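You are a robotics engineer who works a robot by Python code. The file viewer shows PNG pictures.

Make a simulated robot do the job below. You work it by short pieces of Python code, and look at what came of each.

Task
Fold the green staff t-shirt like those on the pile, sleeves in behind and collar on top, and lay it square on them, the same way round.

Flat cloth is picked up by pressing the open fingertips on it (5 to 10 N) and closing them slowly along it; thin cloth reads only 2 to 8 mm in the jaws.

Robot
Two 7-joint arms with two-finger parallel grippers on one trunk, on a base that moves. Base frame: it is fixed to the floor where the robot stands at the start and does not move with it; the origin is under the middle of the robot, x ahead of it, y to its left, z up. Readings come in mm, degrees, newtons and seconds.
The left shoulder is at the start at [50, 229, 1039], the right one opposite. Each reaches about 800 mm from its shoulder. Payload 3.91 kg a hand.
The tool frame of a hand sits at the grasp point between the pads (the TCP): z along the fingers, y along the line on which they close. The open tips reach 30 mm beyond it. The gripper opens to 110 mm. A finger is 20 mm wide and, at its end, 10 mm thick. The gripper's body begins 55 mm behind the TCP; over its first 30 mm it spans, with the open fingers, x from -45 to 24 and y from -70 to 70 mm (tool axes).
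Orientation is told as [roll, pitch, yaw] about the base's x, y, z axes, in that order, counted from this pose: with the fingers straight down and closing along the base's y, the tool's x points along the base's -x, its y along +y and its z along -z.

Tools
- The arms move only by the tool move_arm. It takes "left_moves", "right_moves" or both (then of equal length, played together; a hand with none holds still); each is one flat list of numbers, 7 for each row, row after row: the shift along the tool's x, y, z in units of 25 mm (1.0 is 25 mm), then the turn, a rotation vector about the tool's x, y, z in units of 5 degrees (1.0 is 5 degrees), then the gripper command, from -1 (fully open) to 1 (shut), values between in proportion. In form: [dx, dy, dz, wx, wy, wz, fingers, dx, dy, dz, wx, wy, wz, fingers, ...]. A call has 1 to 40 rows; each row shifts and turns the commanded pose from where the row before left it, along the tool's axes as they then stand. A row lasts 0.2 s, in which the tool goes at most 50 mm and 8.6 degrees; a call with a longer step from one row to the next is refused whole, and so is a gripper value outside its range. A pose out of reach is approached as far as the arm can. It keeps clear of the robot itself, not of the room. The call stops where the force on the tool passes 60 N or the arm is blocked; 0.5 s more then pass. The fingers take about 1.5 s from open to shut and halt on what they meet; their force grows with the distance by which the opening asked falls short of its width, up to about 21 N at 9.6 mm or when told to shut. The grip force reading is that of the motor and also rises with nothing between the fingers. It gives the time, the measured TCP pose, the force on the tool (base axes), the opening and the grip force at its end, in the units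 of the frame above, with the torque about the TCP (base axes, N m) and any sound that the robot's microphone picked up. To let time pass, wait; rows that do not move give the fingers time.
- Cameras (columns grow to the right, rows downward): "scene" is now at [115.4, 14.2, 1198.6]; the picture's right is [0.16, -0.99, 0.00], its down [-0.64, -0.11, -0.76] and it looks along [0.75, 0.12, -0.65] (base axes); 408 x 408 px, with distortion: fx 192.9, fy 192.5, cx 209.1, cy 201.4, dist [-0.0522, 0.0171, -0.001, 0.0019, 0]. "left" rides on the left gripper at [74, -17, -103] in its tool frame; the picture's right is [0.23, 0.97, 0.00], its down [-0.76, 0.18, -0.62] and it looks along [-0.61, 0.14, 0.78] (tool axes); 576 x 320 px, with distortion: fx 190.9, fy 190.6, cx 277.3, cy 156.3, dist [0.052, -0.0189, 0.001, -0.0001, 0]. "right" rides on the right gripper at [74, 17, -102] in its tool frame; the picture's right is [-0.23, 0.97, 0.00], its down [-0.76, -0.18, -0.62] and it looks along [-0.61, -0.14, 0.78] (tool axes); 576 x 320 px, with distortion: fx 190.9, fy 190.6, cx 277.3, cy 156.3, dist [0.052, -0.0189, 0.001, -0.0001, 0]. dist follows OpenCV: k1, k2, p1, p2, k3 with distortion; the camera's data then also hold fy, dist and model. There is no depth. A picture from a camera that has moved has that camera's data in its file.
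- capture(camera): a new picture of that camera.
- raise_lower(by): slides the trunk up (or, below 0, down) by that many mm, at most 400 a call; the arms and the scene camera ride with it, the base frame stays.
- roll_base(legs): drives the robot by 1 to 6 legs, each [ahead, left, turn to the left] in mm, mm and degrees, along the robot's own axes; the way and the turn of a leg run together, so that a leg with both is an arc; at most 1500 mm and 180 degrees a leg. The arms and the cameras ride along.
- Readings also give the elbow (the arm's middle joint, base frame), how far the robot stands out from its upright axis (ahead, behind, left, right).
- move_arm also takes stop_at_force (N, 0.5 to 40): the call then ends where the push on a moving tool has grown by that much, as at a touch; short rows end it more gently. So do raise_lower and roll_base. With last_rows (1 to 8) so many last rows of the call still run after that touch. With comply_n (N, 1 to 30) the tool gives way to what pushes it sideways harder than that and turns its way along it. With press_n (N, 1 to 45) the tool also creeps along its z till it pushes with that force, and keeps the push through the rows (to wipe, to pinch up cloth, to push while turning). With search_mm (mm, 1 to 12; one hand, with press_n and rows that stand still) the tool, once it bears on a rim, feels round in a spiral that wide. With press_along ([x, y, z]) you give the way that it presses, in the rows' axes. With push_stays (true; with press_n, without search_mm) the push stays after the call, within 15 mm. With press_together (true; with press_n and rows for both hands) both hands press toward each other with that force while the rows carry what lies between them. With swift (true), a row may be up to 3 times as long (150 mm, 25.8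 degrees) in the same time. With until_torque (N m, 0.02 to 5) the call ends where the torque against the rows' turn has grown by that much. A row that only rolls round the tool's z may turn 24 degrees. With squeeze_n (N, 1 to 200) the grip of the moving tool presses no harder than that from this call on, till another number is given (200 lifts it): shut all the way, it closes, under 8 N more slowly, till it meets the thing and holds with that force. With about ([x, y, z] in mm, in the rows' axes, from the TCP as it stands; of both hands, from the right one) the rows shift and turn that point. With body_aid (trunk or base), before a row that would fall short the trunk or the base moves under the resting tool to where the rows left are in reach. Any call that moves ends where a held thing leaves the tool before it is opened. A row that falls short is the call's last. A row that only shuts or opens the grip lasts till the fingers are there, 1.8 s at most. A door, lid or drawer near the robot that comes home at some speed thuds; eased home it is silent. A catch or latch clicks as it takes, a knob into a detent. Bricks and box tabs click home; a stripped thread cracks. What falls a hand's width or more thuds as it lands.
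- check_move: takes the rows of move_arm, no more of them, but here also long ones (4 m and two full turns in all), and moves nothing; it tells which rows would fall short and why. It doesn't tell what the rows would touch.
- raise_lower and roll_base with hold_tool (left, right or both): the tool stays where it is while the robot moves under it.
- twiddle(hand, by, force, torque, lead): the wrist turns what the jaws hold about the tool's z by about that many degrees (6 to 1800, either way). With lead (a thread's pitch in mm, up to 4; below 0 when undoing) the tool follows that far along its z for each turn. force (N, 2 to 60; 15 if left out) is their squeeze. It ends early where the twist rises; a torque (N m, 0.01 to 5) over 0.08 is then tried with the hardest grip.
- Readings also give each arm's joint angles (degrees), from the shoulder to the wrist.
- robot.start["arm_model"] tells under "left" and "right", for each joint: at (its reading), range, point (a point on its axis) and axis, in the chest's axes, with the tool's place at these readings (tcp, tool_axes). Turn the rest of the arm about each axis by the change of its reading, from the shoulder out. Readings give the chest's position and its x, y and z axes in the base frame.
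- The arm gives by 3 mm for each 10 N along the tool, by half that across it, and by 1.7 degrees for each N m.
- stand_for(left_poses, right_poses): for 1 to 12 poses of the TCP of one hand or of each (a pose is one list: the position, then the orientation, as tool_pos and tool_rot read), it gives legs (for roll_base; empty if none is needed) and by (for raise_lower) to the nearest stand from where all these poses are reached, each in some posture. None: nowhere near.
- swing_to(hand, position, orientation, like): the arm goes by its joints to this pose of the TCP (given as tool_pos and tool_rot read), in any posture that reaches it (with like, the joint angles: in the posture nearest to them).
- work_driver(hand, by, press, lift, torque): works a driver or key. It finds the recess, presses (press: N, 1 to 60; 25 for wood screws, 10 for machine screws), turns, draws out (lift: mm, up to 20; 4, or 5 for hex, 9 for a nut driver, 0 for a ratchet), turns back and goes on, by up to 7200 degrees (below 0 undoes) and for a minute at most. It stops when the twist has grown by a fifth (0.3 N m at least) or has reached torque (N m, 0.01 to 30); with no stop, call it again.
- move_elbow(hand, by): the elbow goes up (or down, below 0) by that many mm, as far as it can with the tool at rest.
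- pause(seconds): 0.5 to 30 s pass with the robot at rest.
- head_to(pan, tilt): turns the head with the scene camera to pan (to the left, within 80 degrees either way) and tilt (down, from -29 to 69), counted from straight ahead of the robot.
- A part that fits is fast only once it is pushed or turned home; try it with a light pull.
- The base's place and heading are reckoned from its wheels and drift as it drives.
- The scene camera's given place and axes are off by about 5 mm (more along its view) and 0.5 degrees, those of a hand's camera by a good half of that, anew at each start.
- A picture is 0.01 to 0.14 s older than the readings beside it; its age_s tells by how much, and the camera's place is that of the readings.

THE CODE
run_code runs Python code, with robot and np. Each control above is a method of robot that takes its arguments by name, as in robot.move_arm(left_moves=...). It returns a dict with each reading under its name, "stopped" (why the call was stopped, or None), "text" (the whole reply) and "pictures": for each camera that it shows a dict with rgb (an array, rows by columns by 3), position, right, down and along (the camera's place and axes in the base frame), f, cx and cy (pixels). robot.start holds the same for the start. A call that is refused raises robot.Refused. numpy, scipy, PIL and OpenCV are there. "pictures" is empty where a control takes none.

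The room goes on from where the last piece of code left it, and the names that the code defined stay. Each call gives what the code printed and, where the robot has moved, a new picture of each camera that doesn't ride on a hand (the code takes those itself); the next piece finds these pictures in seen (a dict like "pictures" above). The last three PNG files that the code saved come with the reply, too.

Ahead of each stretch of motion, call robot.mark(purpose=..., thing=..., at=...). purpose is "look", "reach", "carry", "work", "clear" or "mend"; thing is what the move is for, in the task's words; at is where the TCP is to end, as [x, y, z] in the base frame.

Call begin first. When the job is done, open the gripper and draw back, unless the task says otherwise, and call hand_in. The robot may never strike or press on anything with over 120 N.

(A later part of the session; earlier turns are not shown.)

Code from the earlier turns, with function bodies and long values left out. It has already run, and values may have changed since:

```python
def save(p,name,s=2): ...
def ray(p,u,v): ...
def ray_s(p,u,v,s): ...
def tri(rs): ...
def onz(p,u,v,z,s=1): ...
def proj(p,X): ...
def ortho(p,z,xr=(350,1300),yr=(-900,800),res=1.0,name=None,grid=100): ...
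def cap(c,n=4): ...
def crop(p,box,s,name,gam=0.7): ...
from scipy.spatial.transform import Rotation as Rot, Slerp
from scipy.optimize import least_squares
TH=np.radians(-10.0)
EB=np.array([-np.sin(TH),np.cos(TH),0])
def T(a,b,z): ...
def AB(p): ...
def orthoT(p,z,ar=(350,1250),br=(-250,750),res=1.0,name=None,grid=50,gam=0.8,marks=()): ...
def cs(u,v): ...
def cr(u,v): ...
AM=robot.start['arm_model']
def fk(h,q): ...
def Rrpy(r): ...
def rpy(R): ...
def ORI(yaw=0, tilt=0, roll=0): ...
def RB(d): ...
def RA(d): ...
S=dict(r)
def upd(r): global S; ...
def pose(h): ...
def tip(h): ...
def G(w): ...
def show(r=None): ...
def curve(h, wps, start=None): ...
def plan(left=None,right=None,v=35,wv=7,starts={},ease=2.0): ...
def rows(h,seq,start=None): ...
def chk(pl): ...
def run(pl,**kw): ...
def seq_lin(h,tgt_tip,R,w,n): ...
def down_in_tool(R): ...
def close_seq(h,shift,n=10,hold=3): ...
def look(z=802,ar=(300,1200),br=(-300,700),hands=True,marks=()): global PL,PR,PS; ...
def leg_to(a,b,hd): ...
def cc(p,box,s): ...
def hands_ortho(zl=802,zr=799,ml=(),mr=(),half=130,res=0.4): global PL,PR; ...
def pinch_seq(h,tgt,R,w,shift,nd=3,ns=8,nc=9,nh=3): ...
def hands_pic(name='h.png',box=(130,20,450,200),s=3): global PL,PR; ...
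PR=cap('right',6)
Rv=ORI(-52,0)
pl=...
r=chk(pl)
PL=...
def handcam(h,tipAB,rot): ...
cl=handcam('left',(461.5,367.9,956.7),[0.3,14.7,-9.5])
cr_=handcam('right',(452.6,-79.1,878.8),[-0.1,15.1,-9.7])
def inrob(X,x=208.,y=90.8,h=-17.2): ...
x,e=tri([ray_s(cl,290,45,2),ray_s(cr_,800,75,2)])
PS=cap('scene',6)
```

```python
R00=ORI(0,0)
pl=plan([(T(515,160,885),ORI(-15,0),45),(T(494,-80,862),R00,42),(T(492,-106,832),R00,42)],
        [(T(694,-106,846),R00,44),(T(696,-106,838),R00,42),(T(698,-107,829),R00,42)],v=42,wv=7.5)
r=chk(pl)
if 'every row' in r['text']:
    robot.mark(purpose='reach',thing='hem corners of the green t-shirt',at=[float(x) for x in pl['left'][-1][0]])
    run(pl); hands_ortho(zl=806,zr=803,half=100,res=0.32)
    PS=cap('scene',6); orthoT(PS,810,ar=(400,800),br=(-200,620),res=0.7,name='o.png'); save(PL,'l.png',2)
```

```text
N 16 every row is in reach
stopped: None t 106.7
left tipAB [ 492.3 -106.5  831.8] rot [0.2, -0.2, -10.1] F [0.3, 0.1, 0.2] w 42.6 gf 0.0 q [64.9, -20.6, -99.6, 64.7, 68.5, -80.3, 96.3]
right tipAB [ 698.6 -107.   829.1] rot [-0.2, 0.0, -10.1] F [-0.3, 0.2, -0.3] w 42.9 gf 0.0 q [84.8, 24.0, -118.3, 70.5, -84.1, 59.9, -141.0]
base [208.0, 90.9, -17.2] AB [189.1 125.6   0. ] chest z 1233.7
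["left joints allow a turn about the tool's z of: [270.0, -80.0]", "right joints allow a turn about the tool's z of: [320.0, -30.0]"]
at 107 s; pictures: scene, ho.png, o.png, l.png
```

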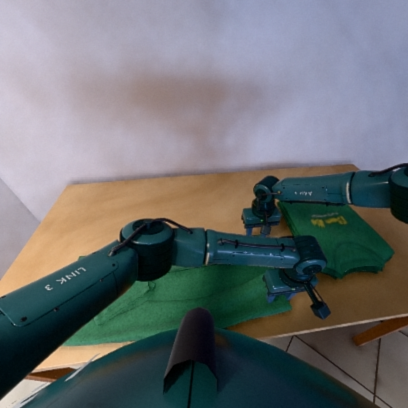

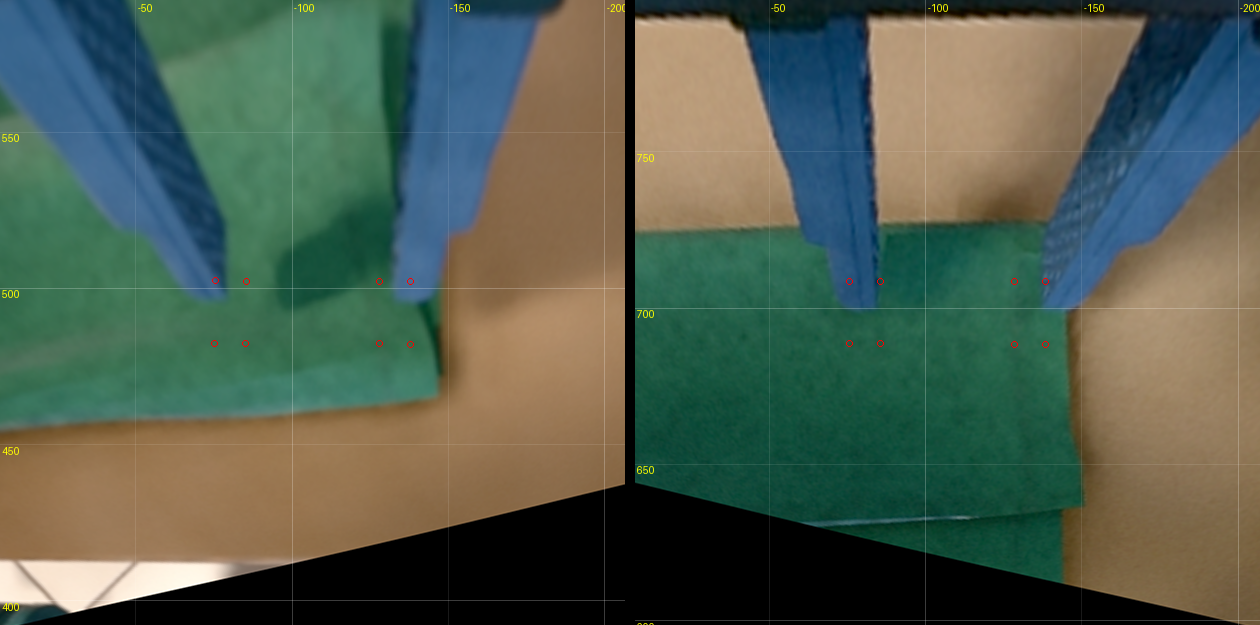

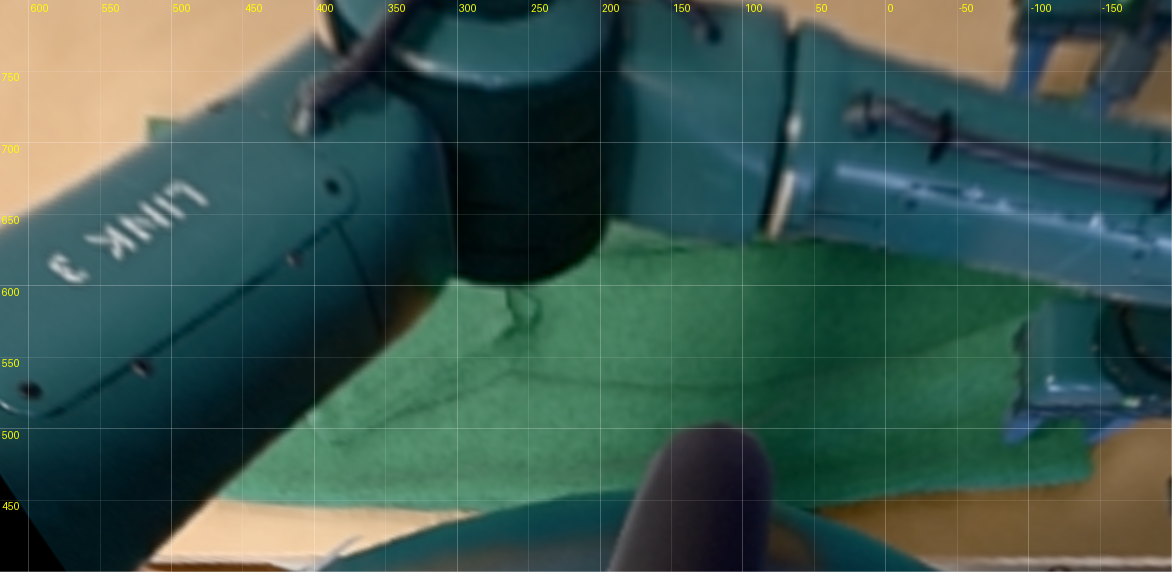

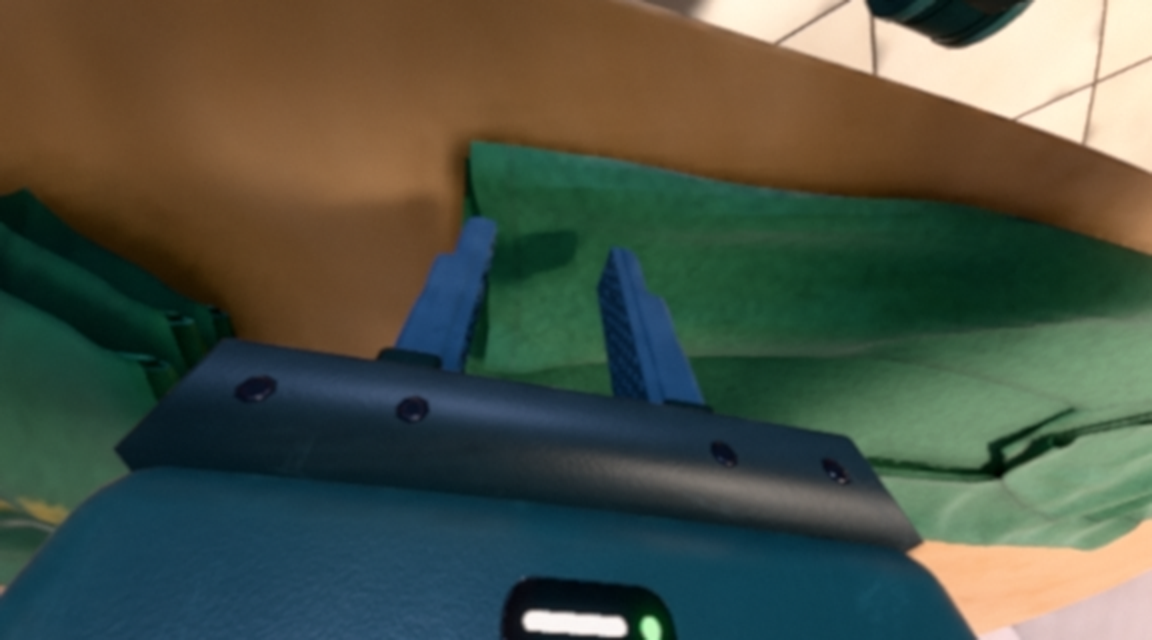

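```python
pl={'left':pinch_seq('left',T(494,-104,819),R00,47,19*EB),'right':pinch_seq('right',T(698,-106,816),R00,47,19*EB)}
robot.mark(purpose='work',thing='pinch the hem of the green t-shirt',at=[float(x) for x in pl['left'][-1][0]-[0,0,14]])
run(pl,press_n=7)
hands_pic()
```

```text
stopped: None t 111.6
left tipAB [493.6 -86.6 803.1] rot [-0.6, 0.1, -10.0] F [-0.9, -1.9, 8.5] w 8.1 gf 5.0 q [62.0, -16.6, -101.1, 67.4, 65.9, -77.4, 96.4]
right tipAB [698.5 -87.  800.9] rot [0.2, -0.2, -9.9] F [-0.8, -2.0, 5.7] w 8.1 gf 19.4 q [80.9, 20.3, -118.0, 66.4, -85.2, 57.8, -140.5]
base [208.1, 90.9, -17.2] AB [189.2 125.7   0. ] chest z 1233.8
["left joints allow a turn about the tool's z of: [270.0, -80.0]", "right joints allow a turn about the tool's z of: [320.0, -30.0]"]
at 112 s; pictures: scene, h.png
```

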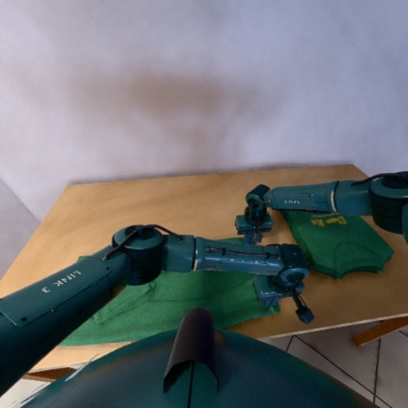

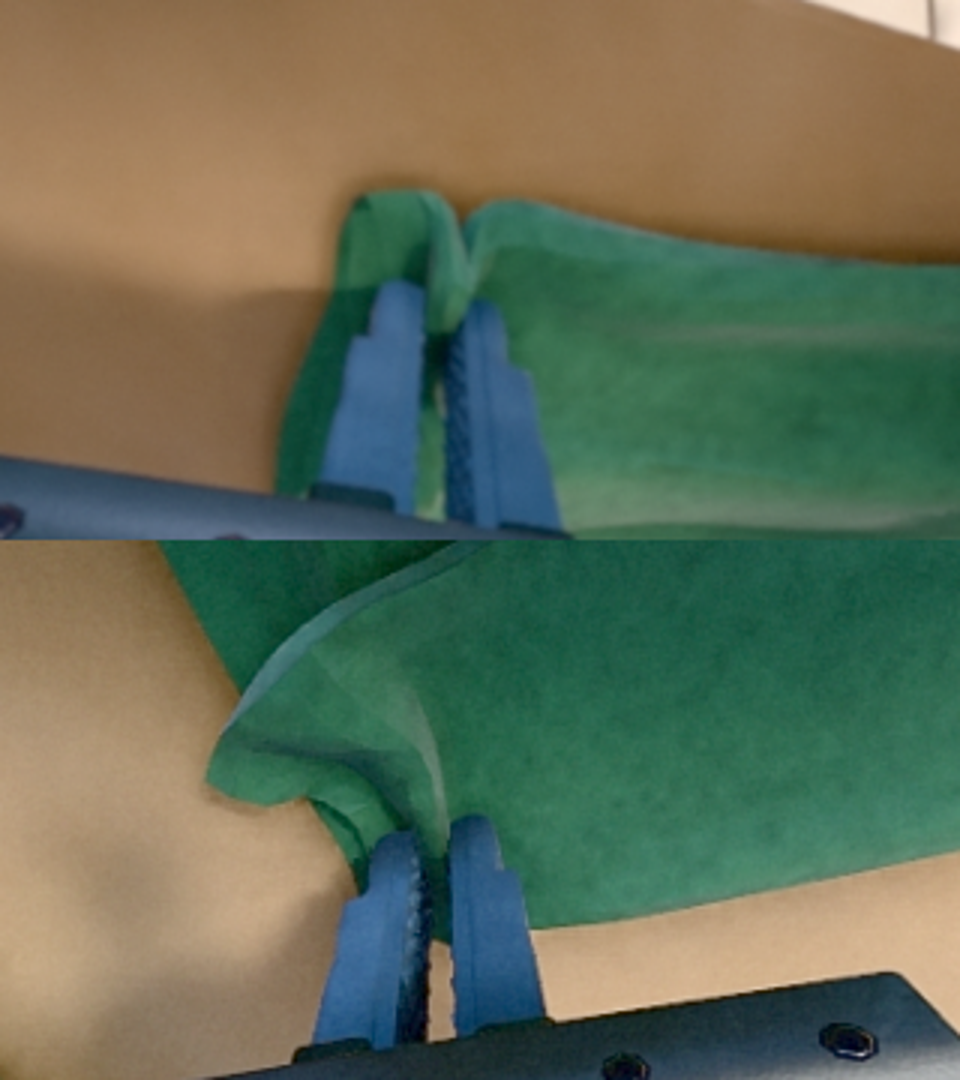

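```python
def both(lst,aL=494,aR=698):
    Lw=[];Rw=[]
    for b,h,t,da in lst:
        R=RA(-t)@R00
        Lw.append((T(aL+da,b,802+h),R,0)); Rw.append((T(aR+da,b,800+h),R,0))
    return Lw,Rw
pl=plan(*both([(-76,45,0,0),(-38,102,2,-1)]),v=20)
r=chk(pl)
if 'every row' in r['text']:
    robot.mark(purpose='work',thing='fold the green t-shirt in half, hem to shoulders',at=[float(x) for x in pl['left'][-1][0]])
    run(pl); look(z=808,ar=(400,800),br=(-200,600))
```

```text
N 8 every row is in reach
stopped: None t 113.7
left tipAB [493.3 -36.6 901. ] rot [-1.6, -0.1, -9.8] F [0.2, 0.2, -0.3] w 7.2 gf 3.3 q [71.2, -4.7, -93.5, 92.0, 70.8, -87.3, 104.9]
right tipAB [695.9 -37.8 898.9] rot [-1.9, -0.1, -9.9] F [0.3, 0.2, -0.8] w 7.8 gf 18.9 q [91.9, 18.3, -115.1, 76.4, -83.4, 68.1, -130.7]
base [208.0, 90.8, -17.2] AB [189.1 125.5   0. ] chest z 1233.5
["left joints allow a turn about the tool's z of: [280.0, -90.0]", "right joints allow a turn about the tool's z of: [310.0, -40.0]"]
at 114 s; pictures: scene, o.png, h.png, s.png
```

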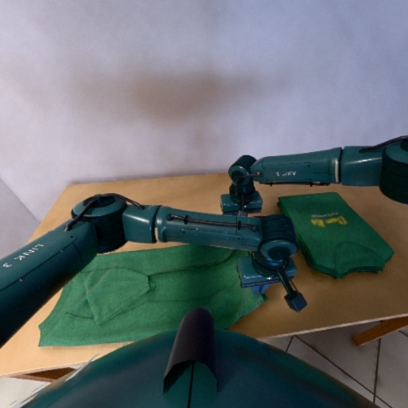

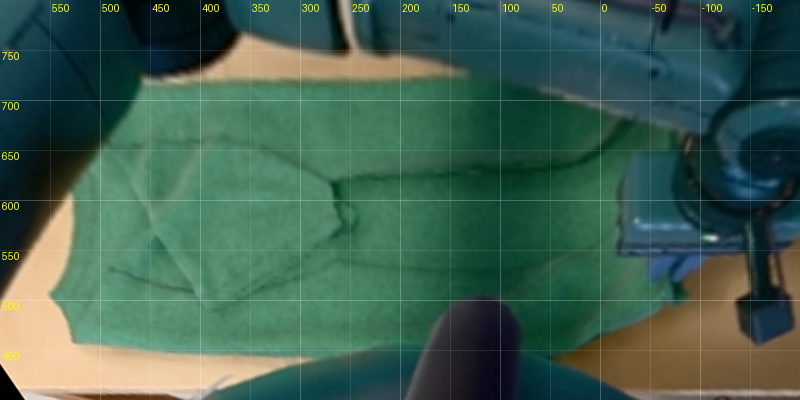

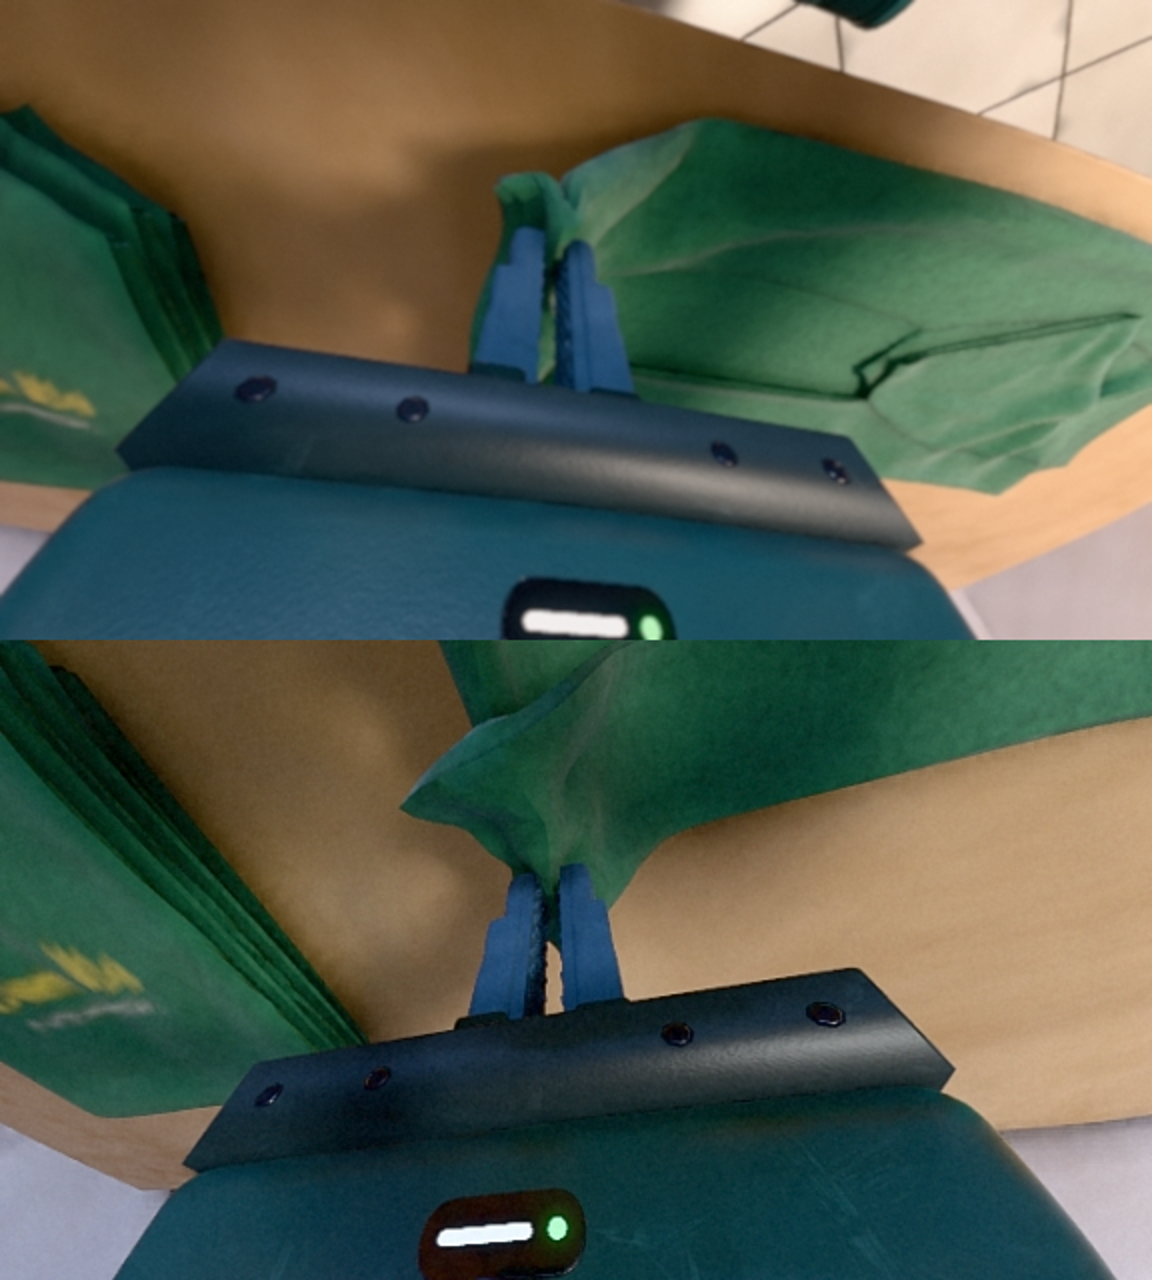

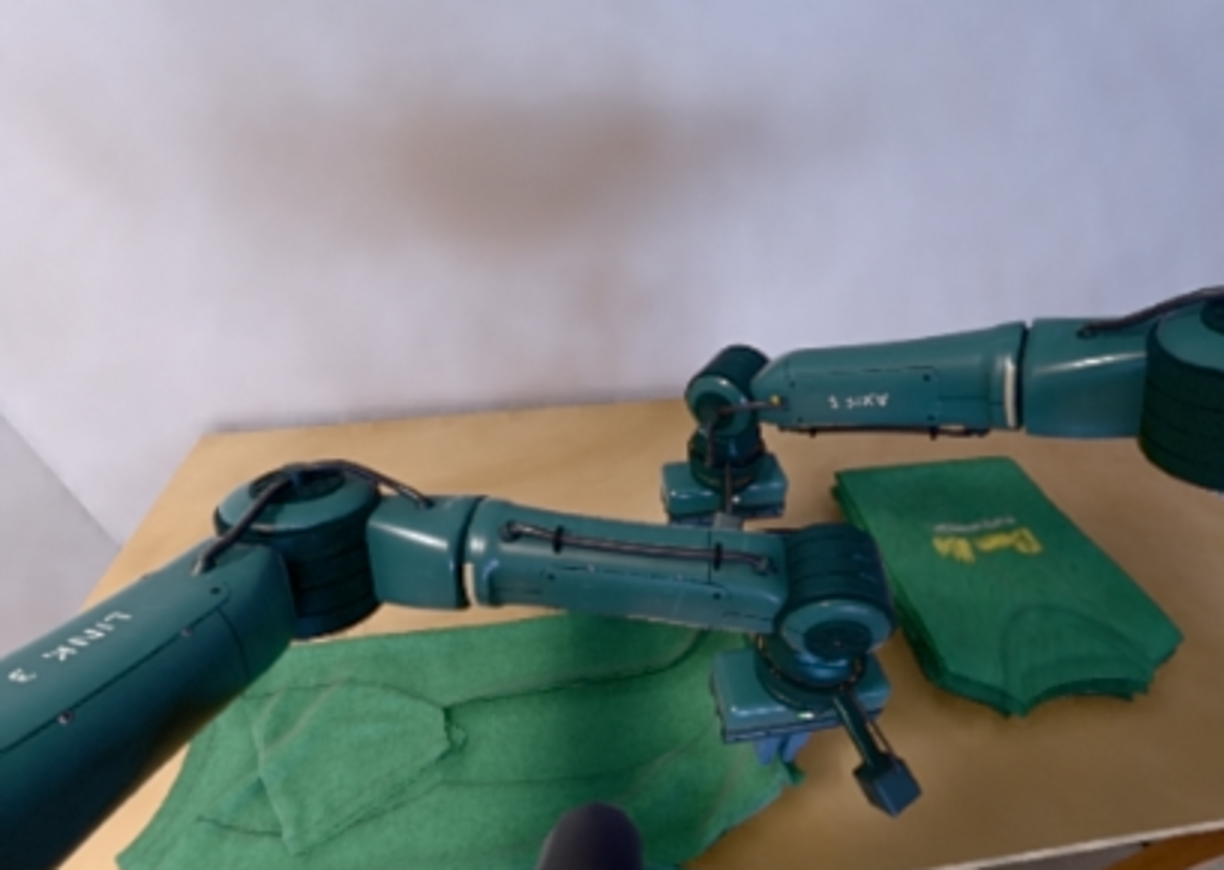

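```python
pl=plan(*both([(60,196,6,-3),(165,242,12,-5)]),v=26)
r=chk(pl)
if 'every row' in r['text']:
    robot.mark(purpose='work',thing='fold the green t-shirt in half, hem to shoulders',at=[float(x) for x in pl['left'][-1][0]])
    run(pl); look(z=808,ar=(400,800),br=(-200,600)); print(leg_to(182,385,15))
```

```text
N 12 every row is in reach
stopped: None t 117.0
left tipAB [ 489.5  165.1 1043.2] rot [-12.2, 0.0, -10.2] F [0.4, 0.0, -0.1] w 7.2 gf 3.2 q [78.0, 40.5, -72.3, 137.2, 88.4, -91.5, 102.1]
right tipAB [ 693.2  165.2 1040.9] rot [-12.1, 0.1, -10.2] F [0.3, 0.0, -0.5] w 7.8 gf 18.8 q [101.5, -20.0, -107.8, 44.7, -73.6, 92.9, -125.2]
base [208.0, 90.9, -17.2] AB [189.1 125.6   0. ] chest z 1234.0
["left joints allow a turn about the tool's z of: [270.0, -70.0]", "right joints allow a turn about the tool's z of: [300.0, -40.0]"]
[10.66814488698502, 260.8701850993876, 22.2]
at 118 s; pictures: scene, o.png, h.png, s.png
```

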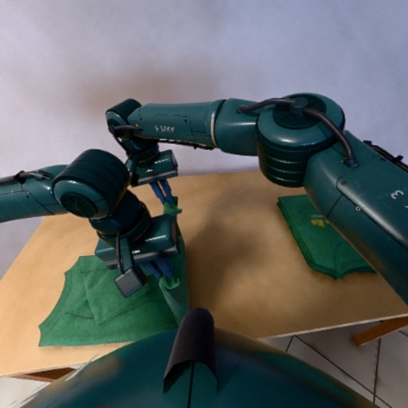

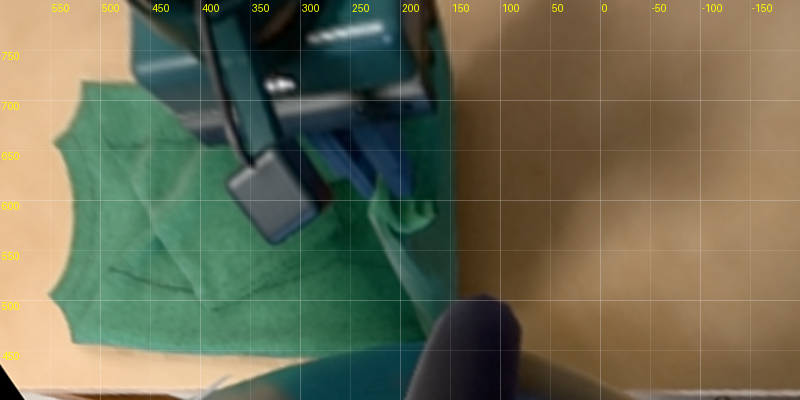

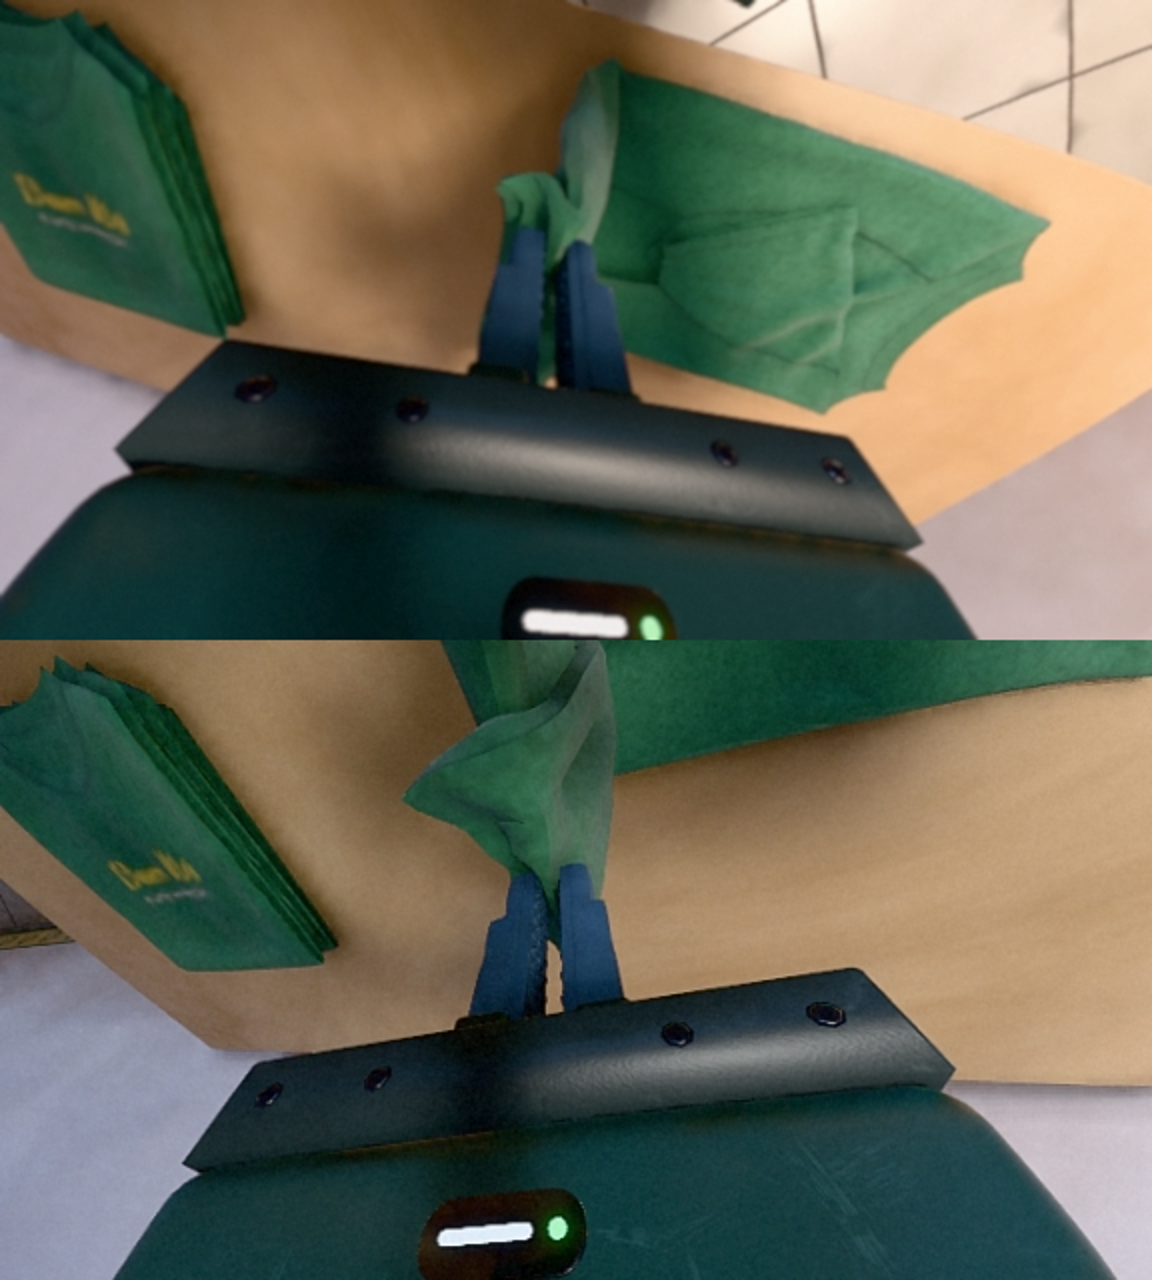

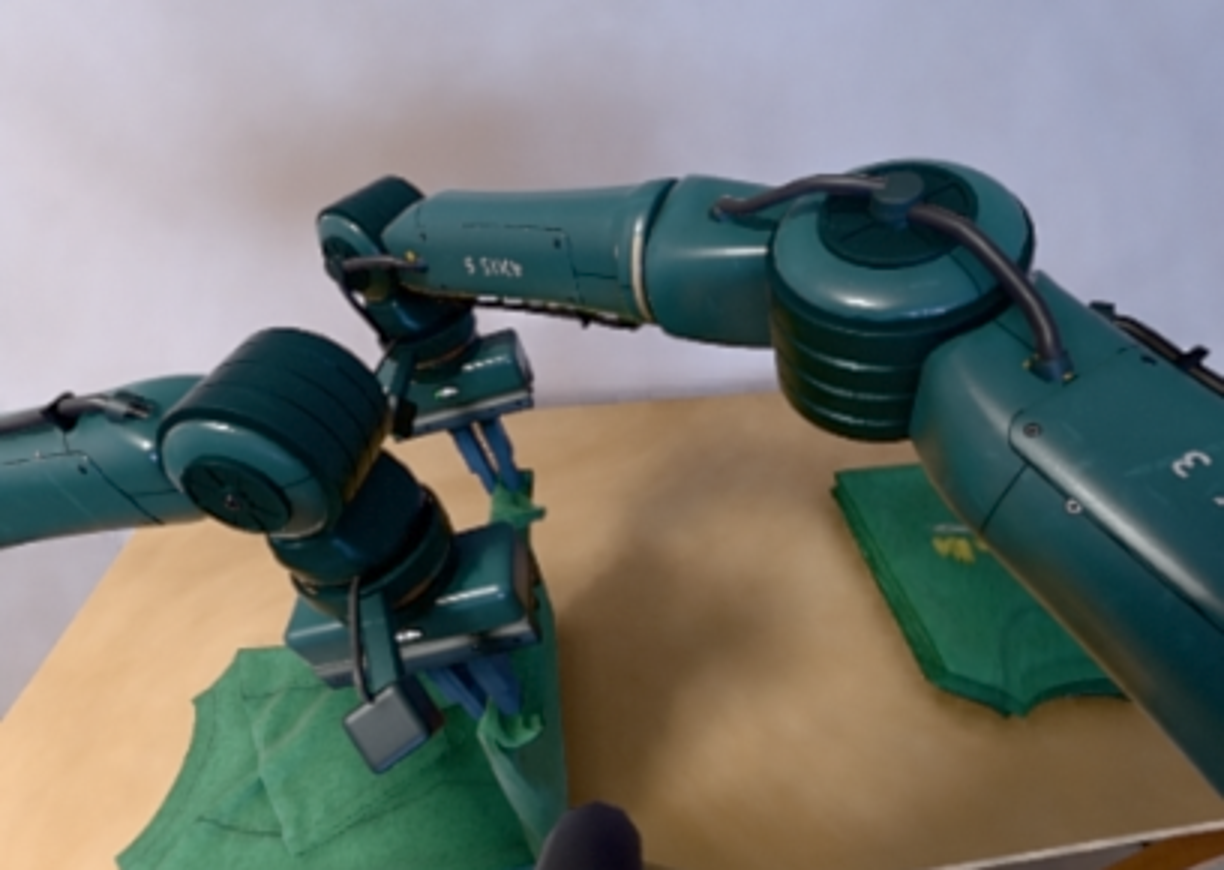

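```python
def ik(h,tipw,R,stand,zc,q0=None,margin=3):
    a,b,hd=stand; Rz=Rot.from_euler('z',hd+np.degrees(TH),degrees=True).as_matrix()
    pt=Rz.T@(tipw-30*R[:,2]-T(a,b,zc)); Rt=Rz.T@R
    rg=np.array(AM[h]['range']); lo,hi=rg[:,0]+margin,rg[:,1]-margin
    q0=np.clip(np.array(S[h+'_joint angles'] if q0 is None else q0,float),lo+.1,hi-.1)
    def f(q):
        p,Rr,_=fk(h,q); return np.r_[p-pt,200*Rot.from_matrix(Rr@Rt.T).as_rotvec(),0.01*(q-q0)]
    s=least_squares(f,q0,bounds=(lo,hi),max_nfev=60); return np.linalg.norm(s.fun[:6]),s.x
poses={'apex':[(T(489,165,1043),RA(-12)@R00),(T(693,165,1041),RA(-12)@R00)],
       'end':[(T(486,440,832),RA(-30)@R00),(T(690,440,830),RA(-30)@R00)],
       'iron':[(T(486,520,820),RA(-5)@R00),(T(690,520,820),RA(-5)@R00)],
       'fold':[(T(478,215,808),R00),(T(690,215,808),R00)]}
for zc in(1234,1150):
  for st in[(185,330,5),(185,380,0),(185,400,5),(185,350,10),(185,385,10),(185,385,15),(185,340,20),(185,440,0)]:
    print(zc,st,{k:[round(ik(h,*v[i],st,zc)[0]) for i,h in enumerate(('left','right'))] for k,v in poses.items()})
```

```text
1234 (185, 330, 5) {'apex': [0, 0], 'end': [0, 46], 'iron': [0, 37], 'fold': [0, 0]}
1234 (185, 380, 0) {'apex': [0, 0], 'end': [0, 36], 'iron': [0, 27], 'fold': [0, 0]}
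1234 (185, 400, 5) {'apex': [16, 0], 'end': [0, 7], 'iron': [0, 0], 'fold': [10, 0]}
1234 (185, 350, 10) {'apex': [0, 0], 'end': [0, 16], 'iron': [0, 6], 'fold': [0, 0]}
1234 (185, 385, 10) {'apex': [25, 0], 'end': [0, 0], 'iron': [0, 0], 'fold': [16, 0]}
1234 (185, 385, 15) {'apex': [45, 0], 'end': [0, 0], 'iron': [0, 0], 'fold': [32, 0]}
1234 (185, 340, 20) {'apex': [31, 0], 'end': [0, 0], 'iron': [0, 0], 'fold': [15, 0]}
1234 (185, 440, 0) {'apex': [25, 0], 'end': [0, 4], 'iron': [0, 0], 'fold': [22, 0]}
1150 (185, 330, 5) {'apex': [0, 0], 'end': [0, 34], 'iron': [0, 25], 'fold': [0, 0]}
1150 (185, 380, 0) {'apex': [0, 0], 'end': [0, 24], 'iron': [0, 15], 'fold': [0, 0]}
1150 (185, 400, 5) {'apex': [14, 0], 'end': [0, 0], 'iron': [0, 0], 'fold': [11, 0]}
1150 (185, 350, 10) {'apex': [0, 0], 'end': [0, 1], 'iron': [0, 0], 'fold': [0, 0]}
1150 (185, 385, 10) {'apex': [22, 0], 'end': [0, 0], 'iron': [0, 0], 'fold': [18, 0]}
1150 (185, 385, 15) {'apex': [41, 0], 'end': [0, 0], 'iron': [0, 0], 'fold': [35, 0]}
1150 (185, 340, 20) {'apex': [26, 0], 'end': [0, 0], 'iron': [0, 0], 'fold': [20, 0]}
1150 (185, 440, 0) {'apex': [24, 0], 'end': [0, 0], 'iron': [0, 0], 'fold': [21, 0]}
at 118 s; pictures: none, as the robot has not moved
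```

```python
robot.mark(purpose='work',thing='fold the green t-shirt in half, hem to shoulders',at=[float(x) for x in T(486,440,860)])
r=robot.roll_base(legs=[leg_to(186,350,10)],hold_tool='both'); show(r)
look(z=808,ar=(400,800),br=(-50,650))
```

```text
stopped: None t 122.7
left tipAB [ 489.2  167.4 1043. ] rot [-11.9, 0.2, -10.3] F [0.4, 0.0, -0.2] w 7.2 gf 2.9 q [83.7, -20.6, -81.1, 85.5, 82.3, -88.6, 95.0]
right tipAB [ 693.5  165.1 1041.4] rot [-12.3, 0.0, -10.4] F [-0.7, 0.4, -0.3] w 7.8 gf 18.5 q [114.4, 44.0, -119.0, 99.2, -80.7, 86.9, -120.1]
base [250.3, 314.2, -0.4] AB [191.9 352.9   0. ] chest z 1233.9
at 123 s; pictures: scene, o.png, h.png, s.png
```

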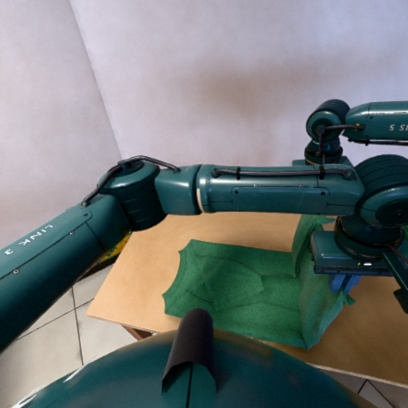

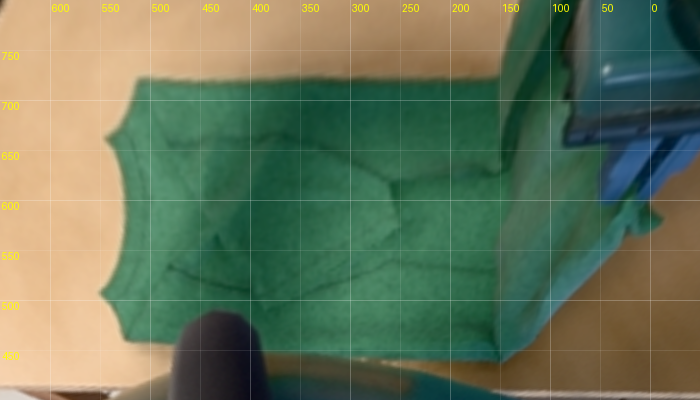

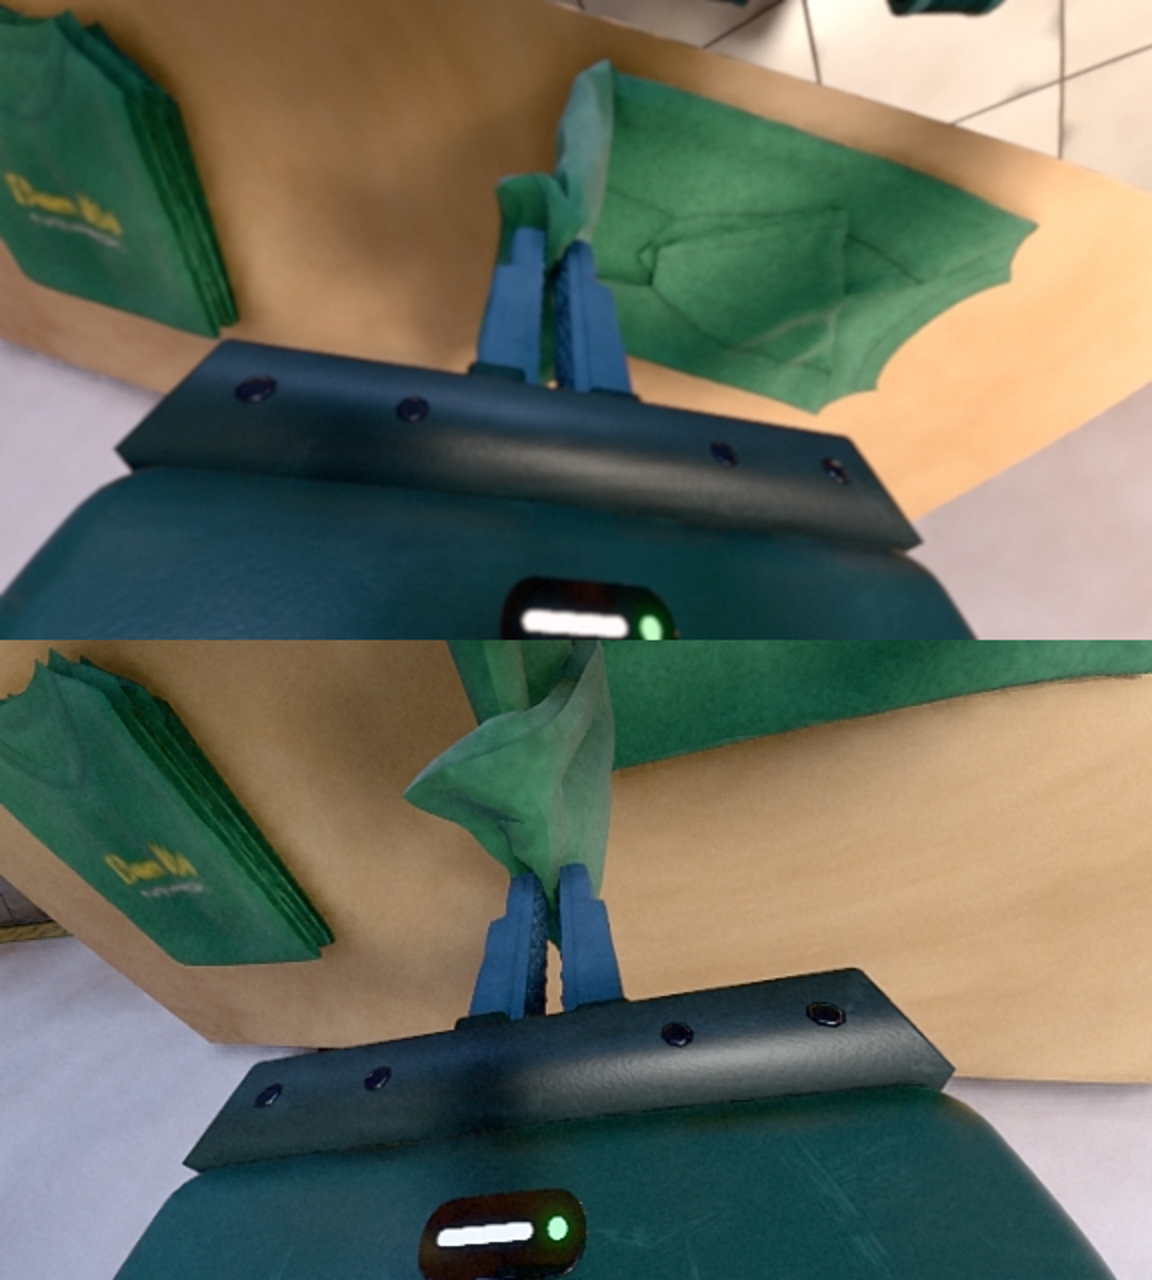

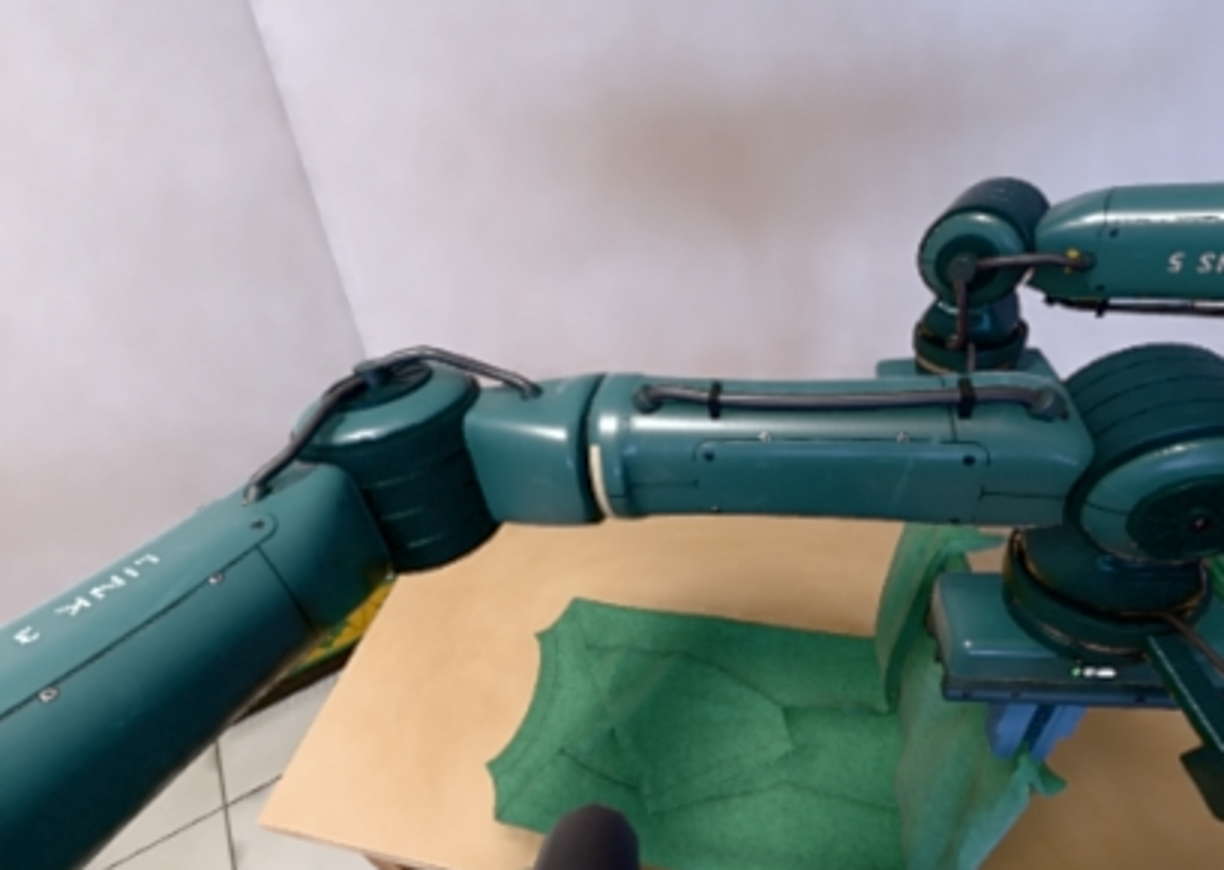

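```python
Lw,Rw=both([(275,186,20,-4),(368,96,26,-4),(418,38,30,-4)])
Rw=[(p,RB(l)@R,w) for (p,R,w),l in zip(Rw,(2,4,5))]
pl=plan(Lw,Rw,v=24)
r=chk(pl)
if 'every row' in r['text']:
    robot.mark(purpose='work',thing='fold the green t-shirt in half, hem to shoulders',at=[float(x) for x in pl['left'][-1][0]])
    run(pl); look(z=812,ar=(400,800),br=(50,650))
```

```text
N 17 every row is in reach
stopped: None t 127.0
left tipAB [490.1 417.5 839.8] rot [-29.9, -0.2, -10.2] F [0.0, 0.2, -0.2] w 7.2 gf 2.4 q [55.9, 38.8, -92.6, 115.2, 67.5, -52.6, 65.1]
right tipAB [694.1 417.8 837.2] rot [-30.0, -5.1, -9.9] F [-0.1, 0.3, -0.3] w 7.5 gf 18.1 q [74.5, -19.2, -119.1, 31.0, -95.1, 90.1, -114.0]
base [250.3, 314.2, -0.4] AB [191.9 352.9   0. ] chest z 1234.3
["left joints allow a turn about the tool's z of: [280.0, -140.0]", "right joints allow a turn about the tool's z of: [280.0, -50.0]"]
at 127 s; pictures: scene, o.png, h.png, s.png
```

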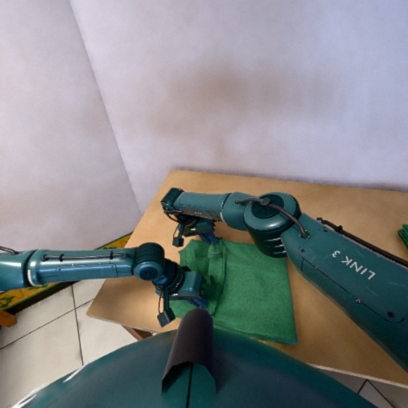

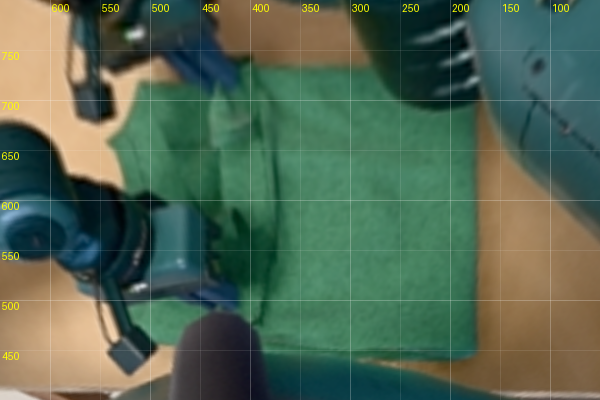

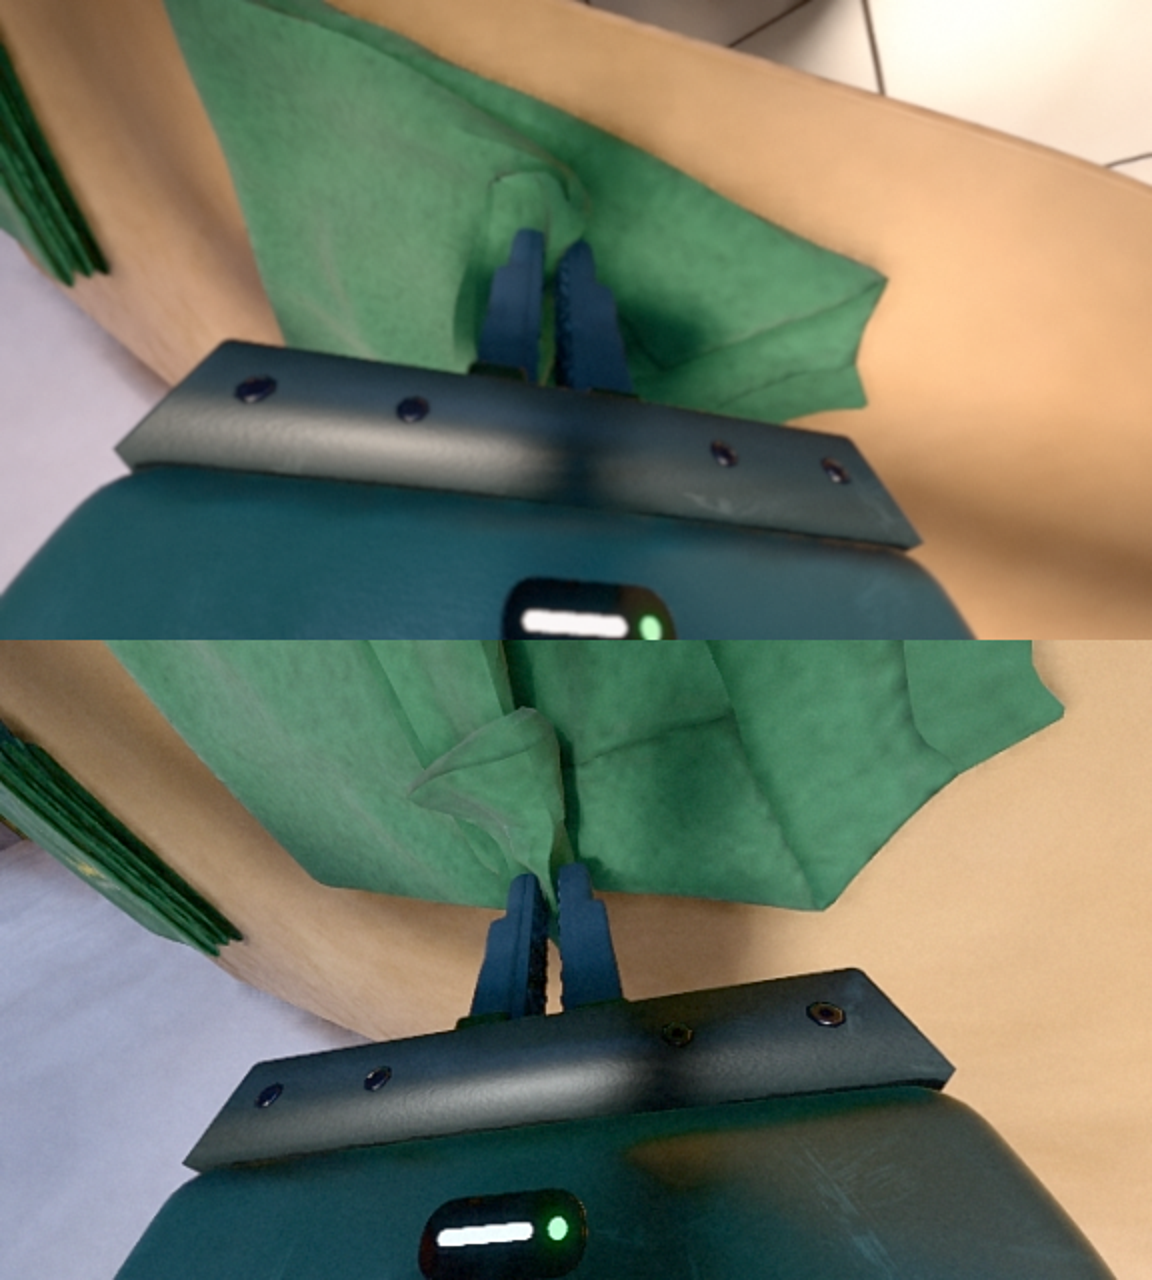

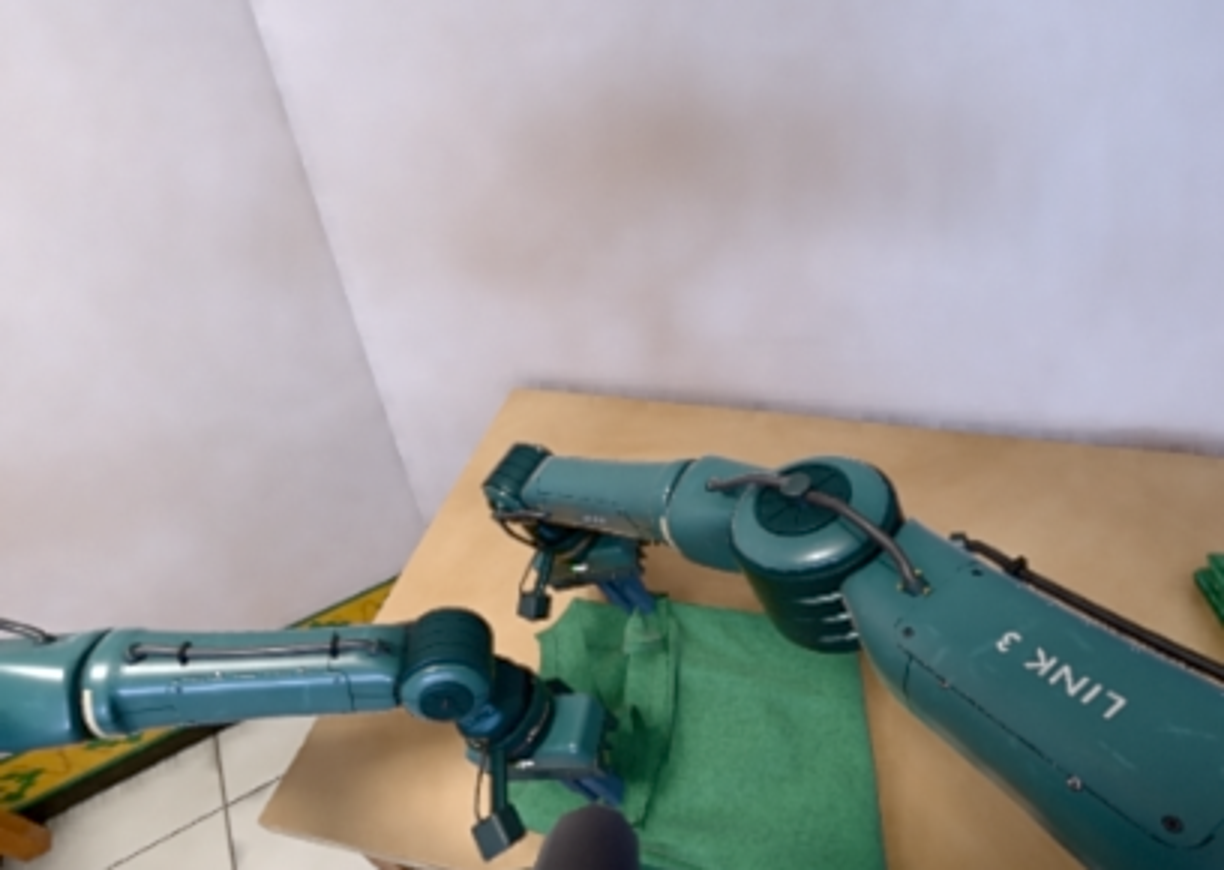

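```python
pl=plan([(T(490,432,836),RA(-28)@R00,0),(T(491,432,840),RA(-18)@R00,40),(T(497,418,845),R00,106)],
        [(T(694,432,833),RB(6)@RA(-28)@R00,0),(T(693,432,837),RB(5)@RA(-18)@R00,40),(T(686,418,842),R00,106)],v=20,wv=6)
r=chk(pl)
if 'every row' in r['text']:
    robot.mark(purpose='work',thing='lay the hem of the green t-shirt on its shoulders',at=[float(x) for x in pl['left'][-1][0]])
    run(pl); look(z=818,ar=(400,800),br=(50,650)); hands_ortho(zl=822,zr=819,half=130)
```

```text
N 11 every row is in reach
stopped: None t 129.7
left tipAB [497.2 418.  844.6] rot [-0.2, 0.4, -9.7] F [0.1, 0.0, -0.1] w 106.5 gf 0.0 q [65.4, 18.8, -97.9, 109.8, 62.9, -83.6, 84.8]
right tipAB [686.1 418.4 843.1] rot [-0.1, -0.1, -9.9] F [-0.2, 0.9, -0.2] w 106.2 gf 0.0 q [80.3, 8.3, -108.3, 68.4, -92.2, 68.3, -108.3]
base [250.3, 314.2, -0.4] AB [191.9 352.9   0. ] chest z 1233.9
["left joints allow a turn about the tool's z of: [270.0, -120.0]", "right joints allow a turn about the tool's z of: [280.0, -60.0]"]
at 130 s; pictures: scene, h.png, s.png, ho.png
```

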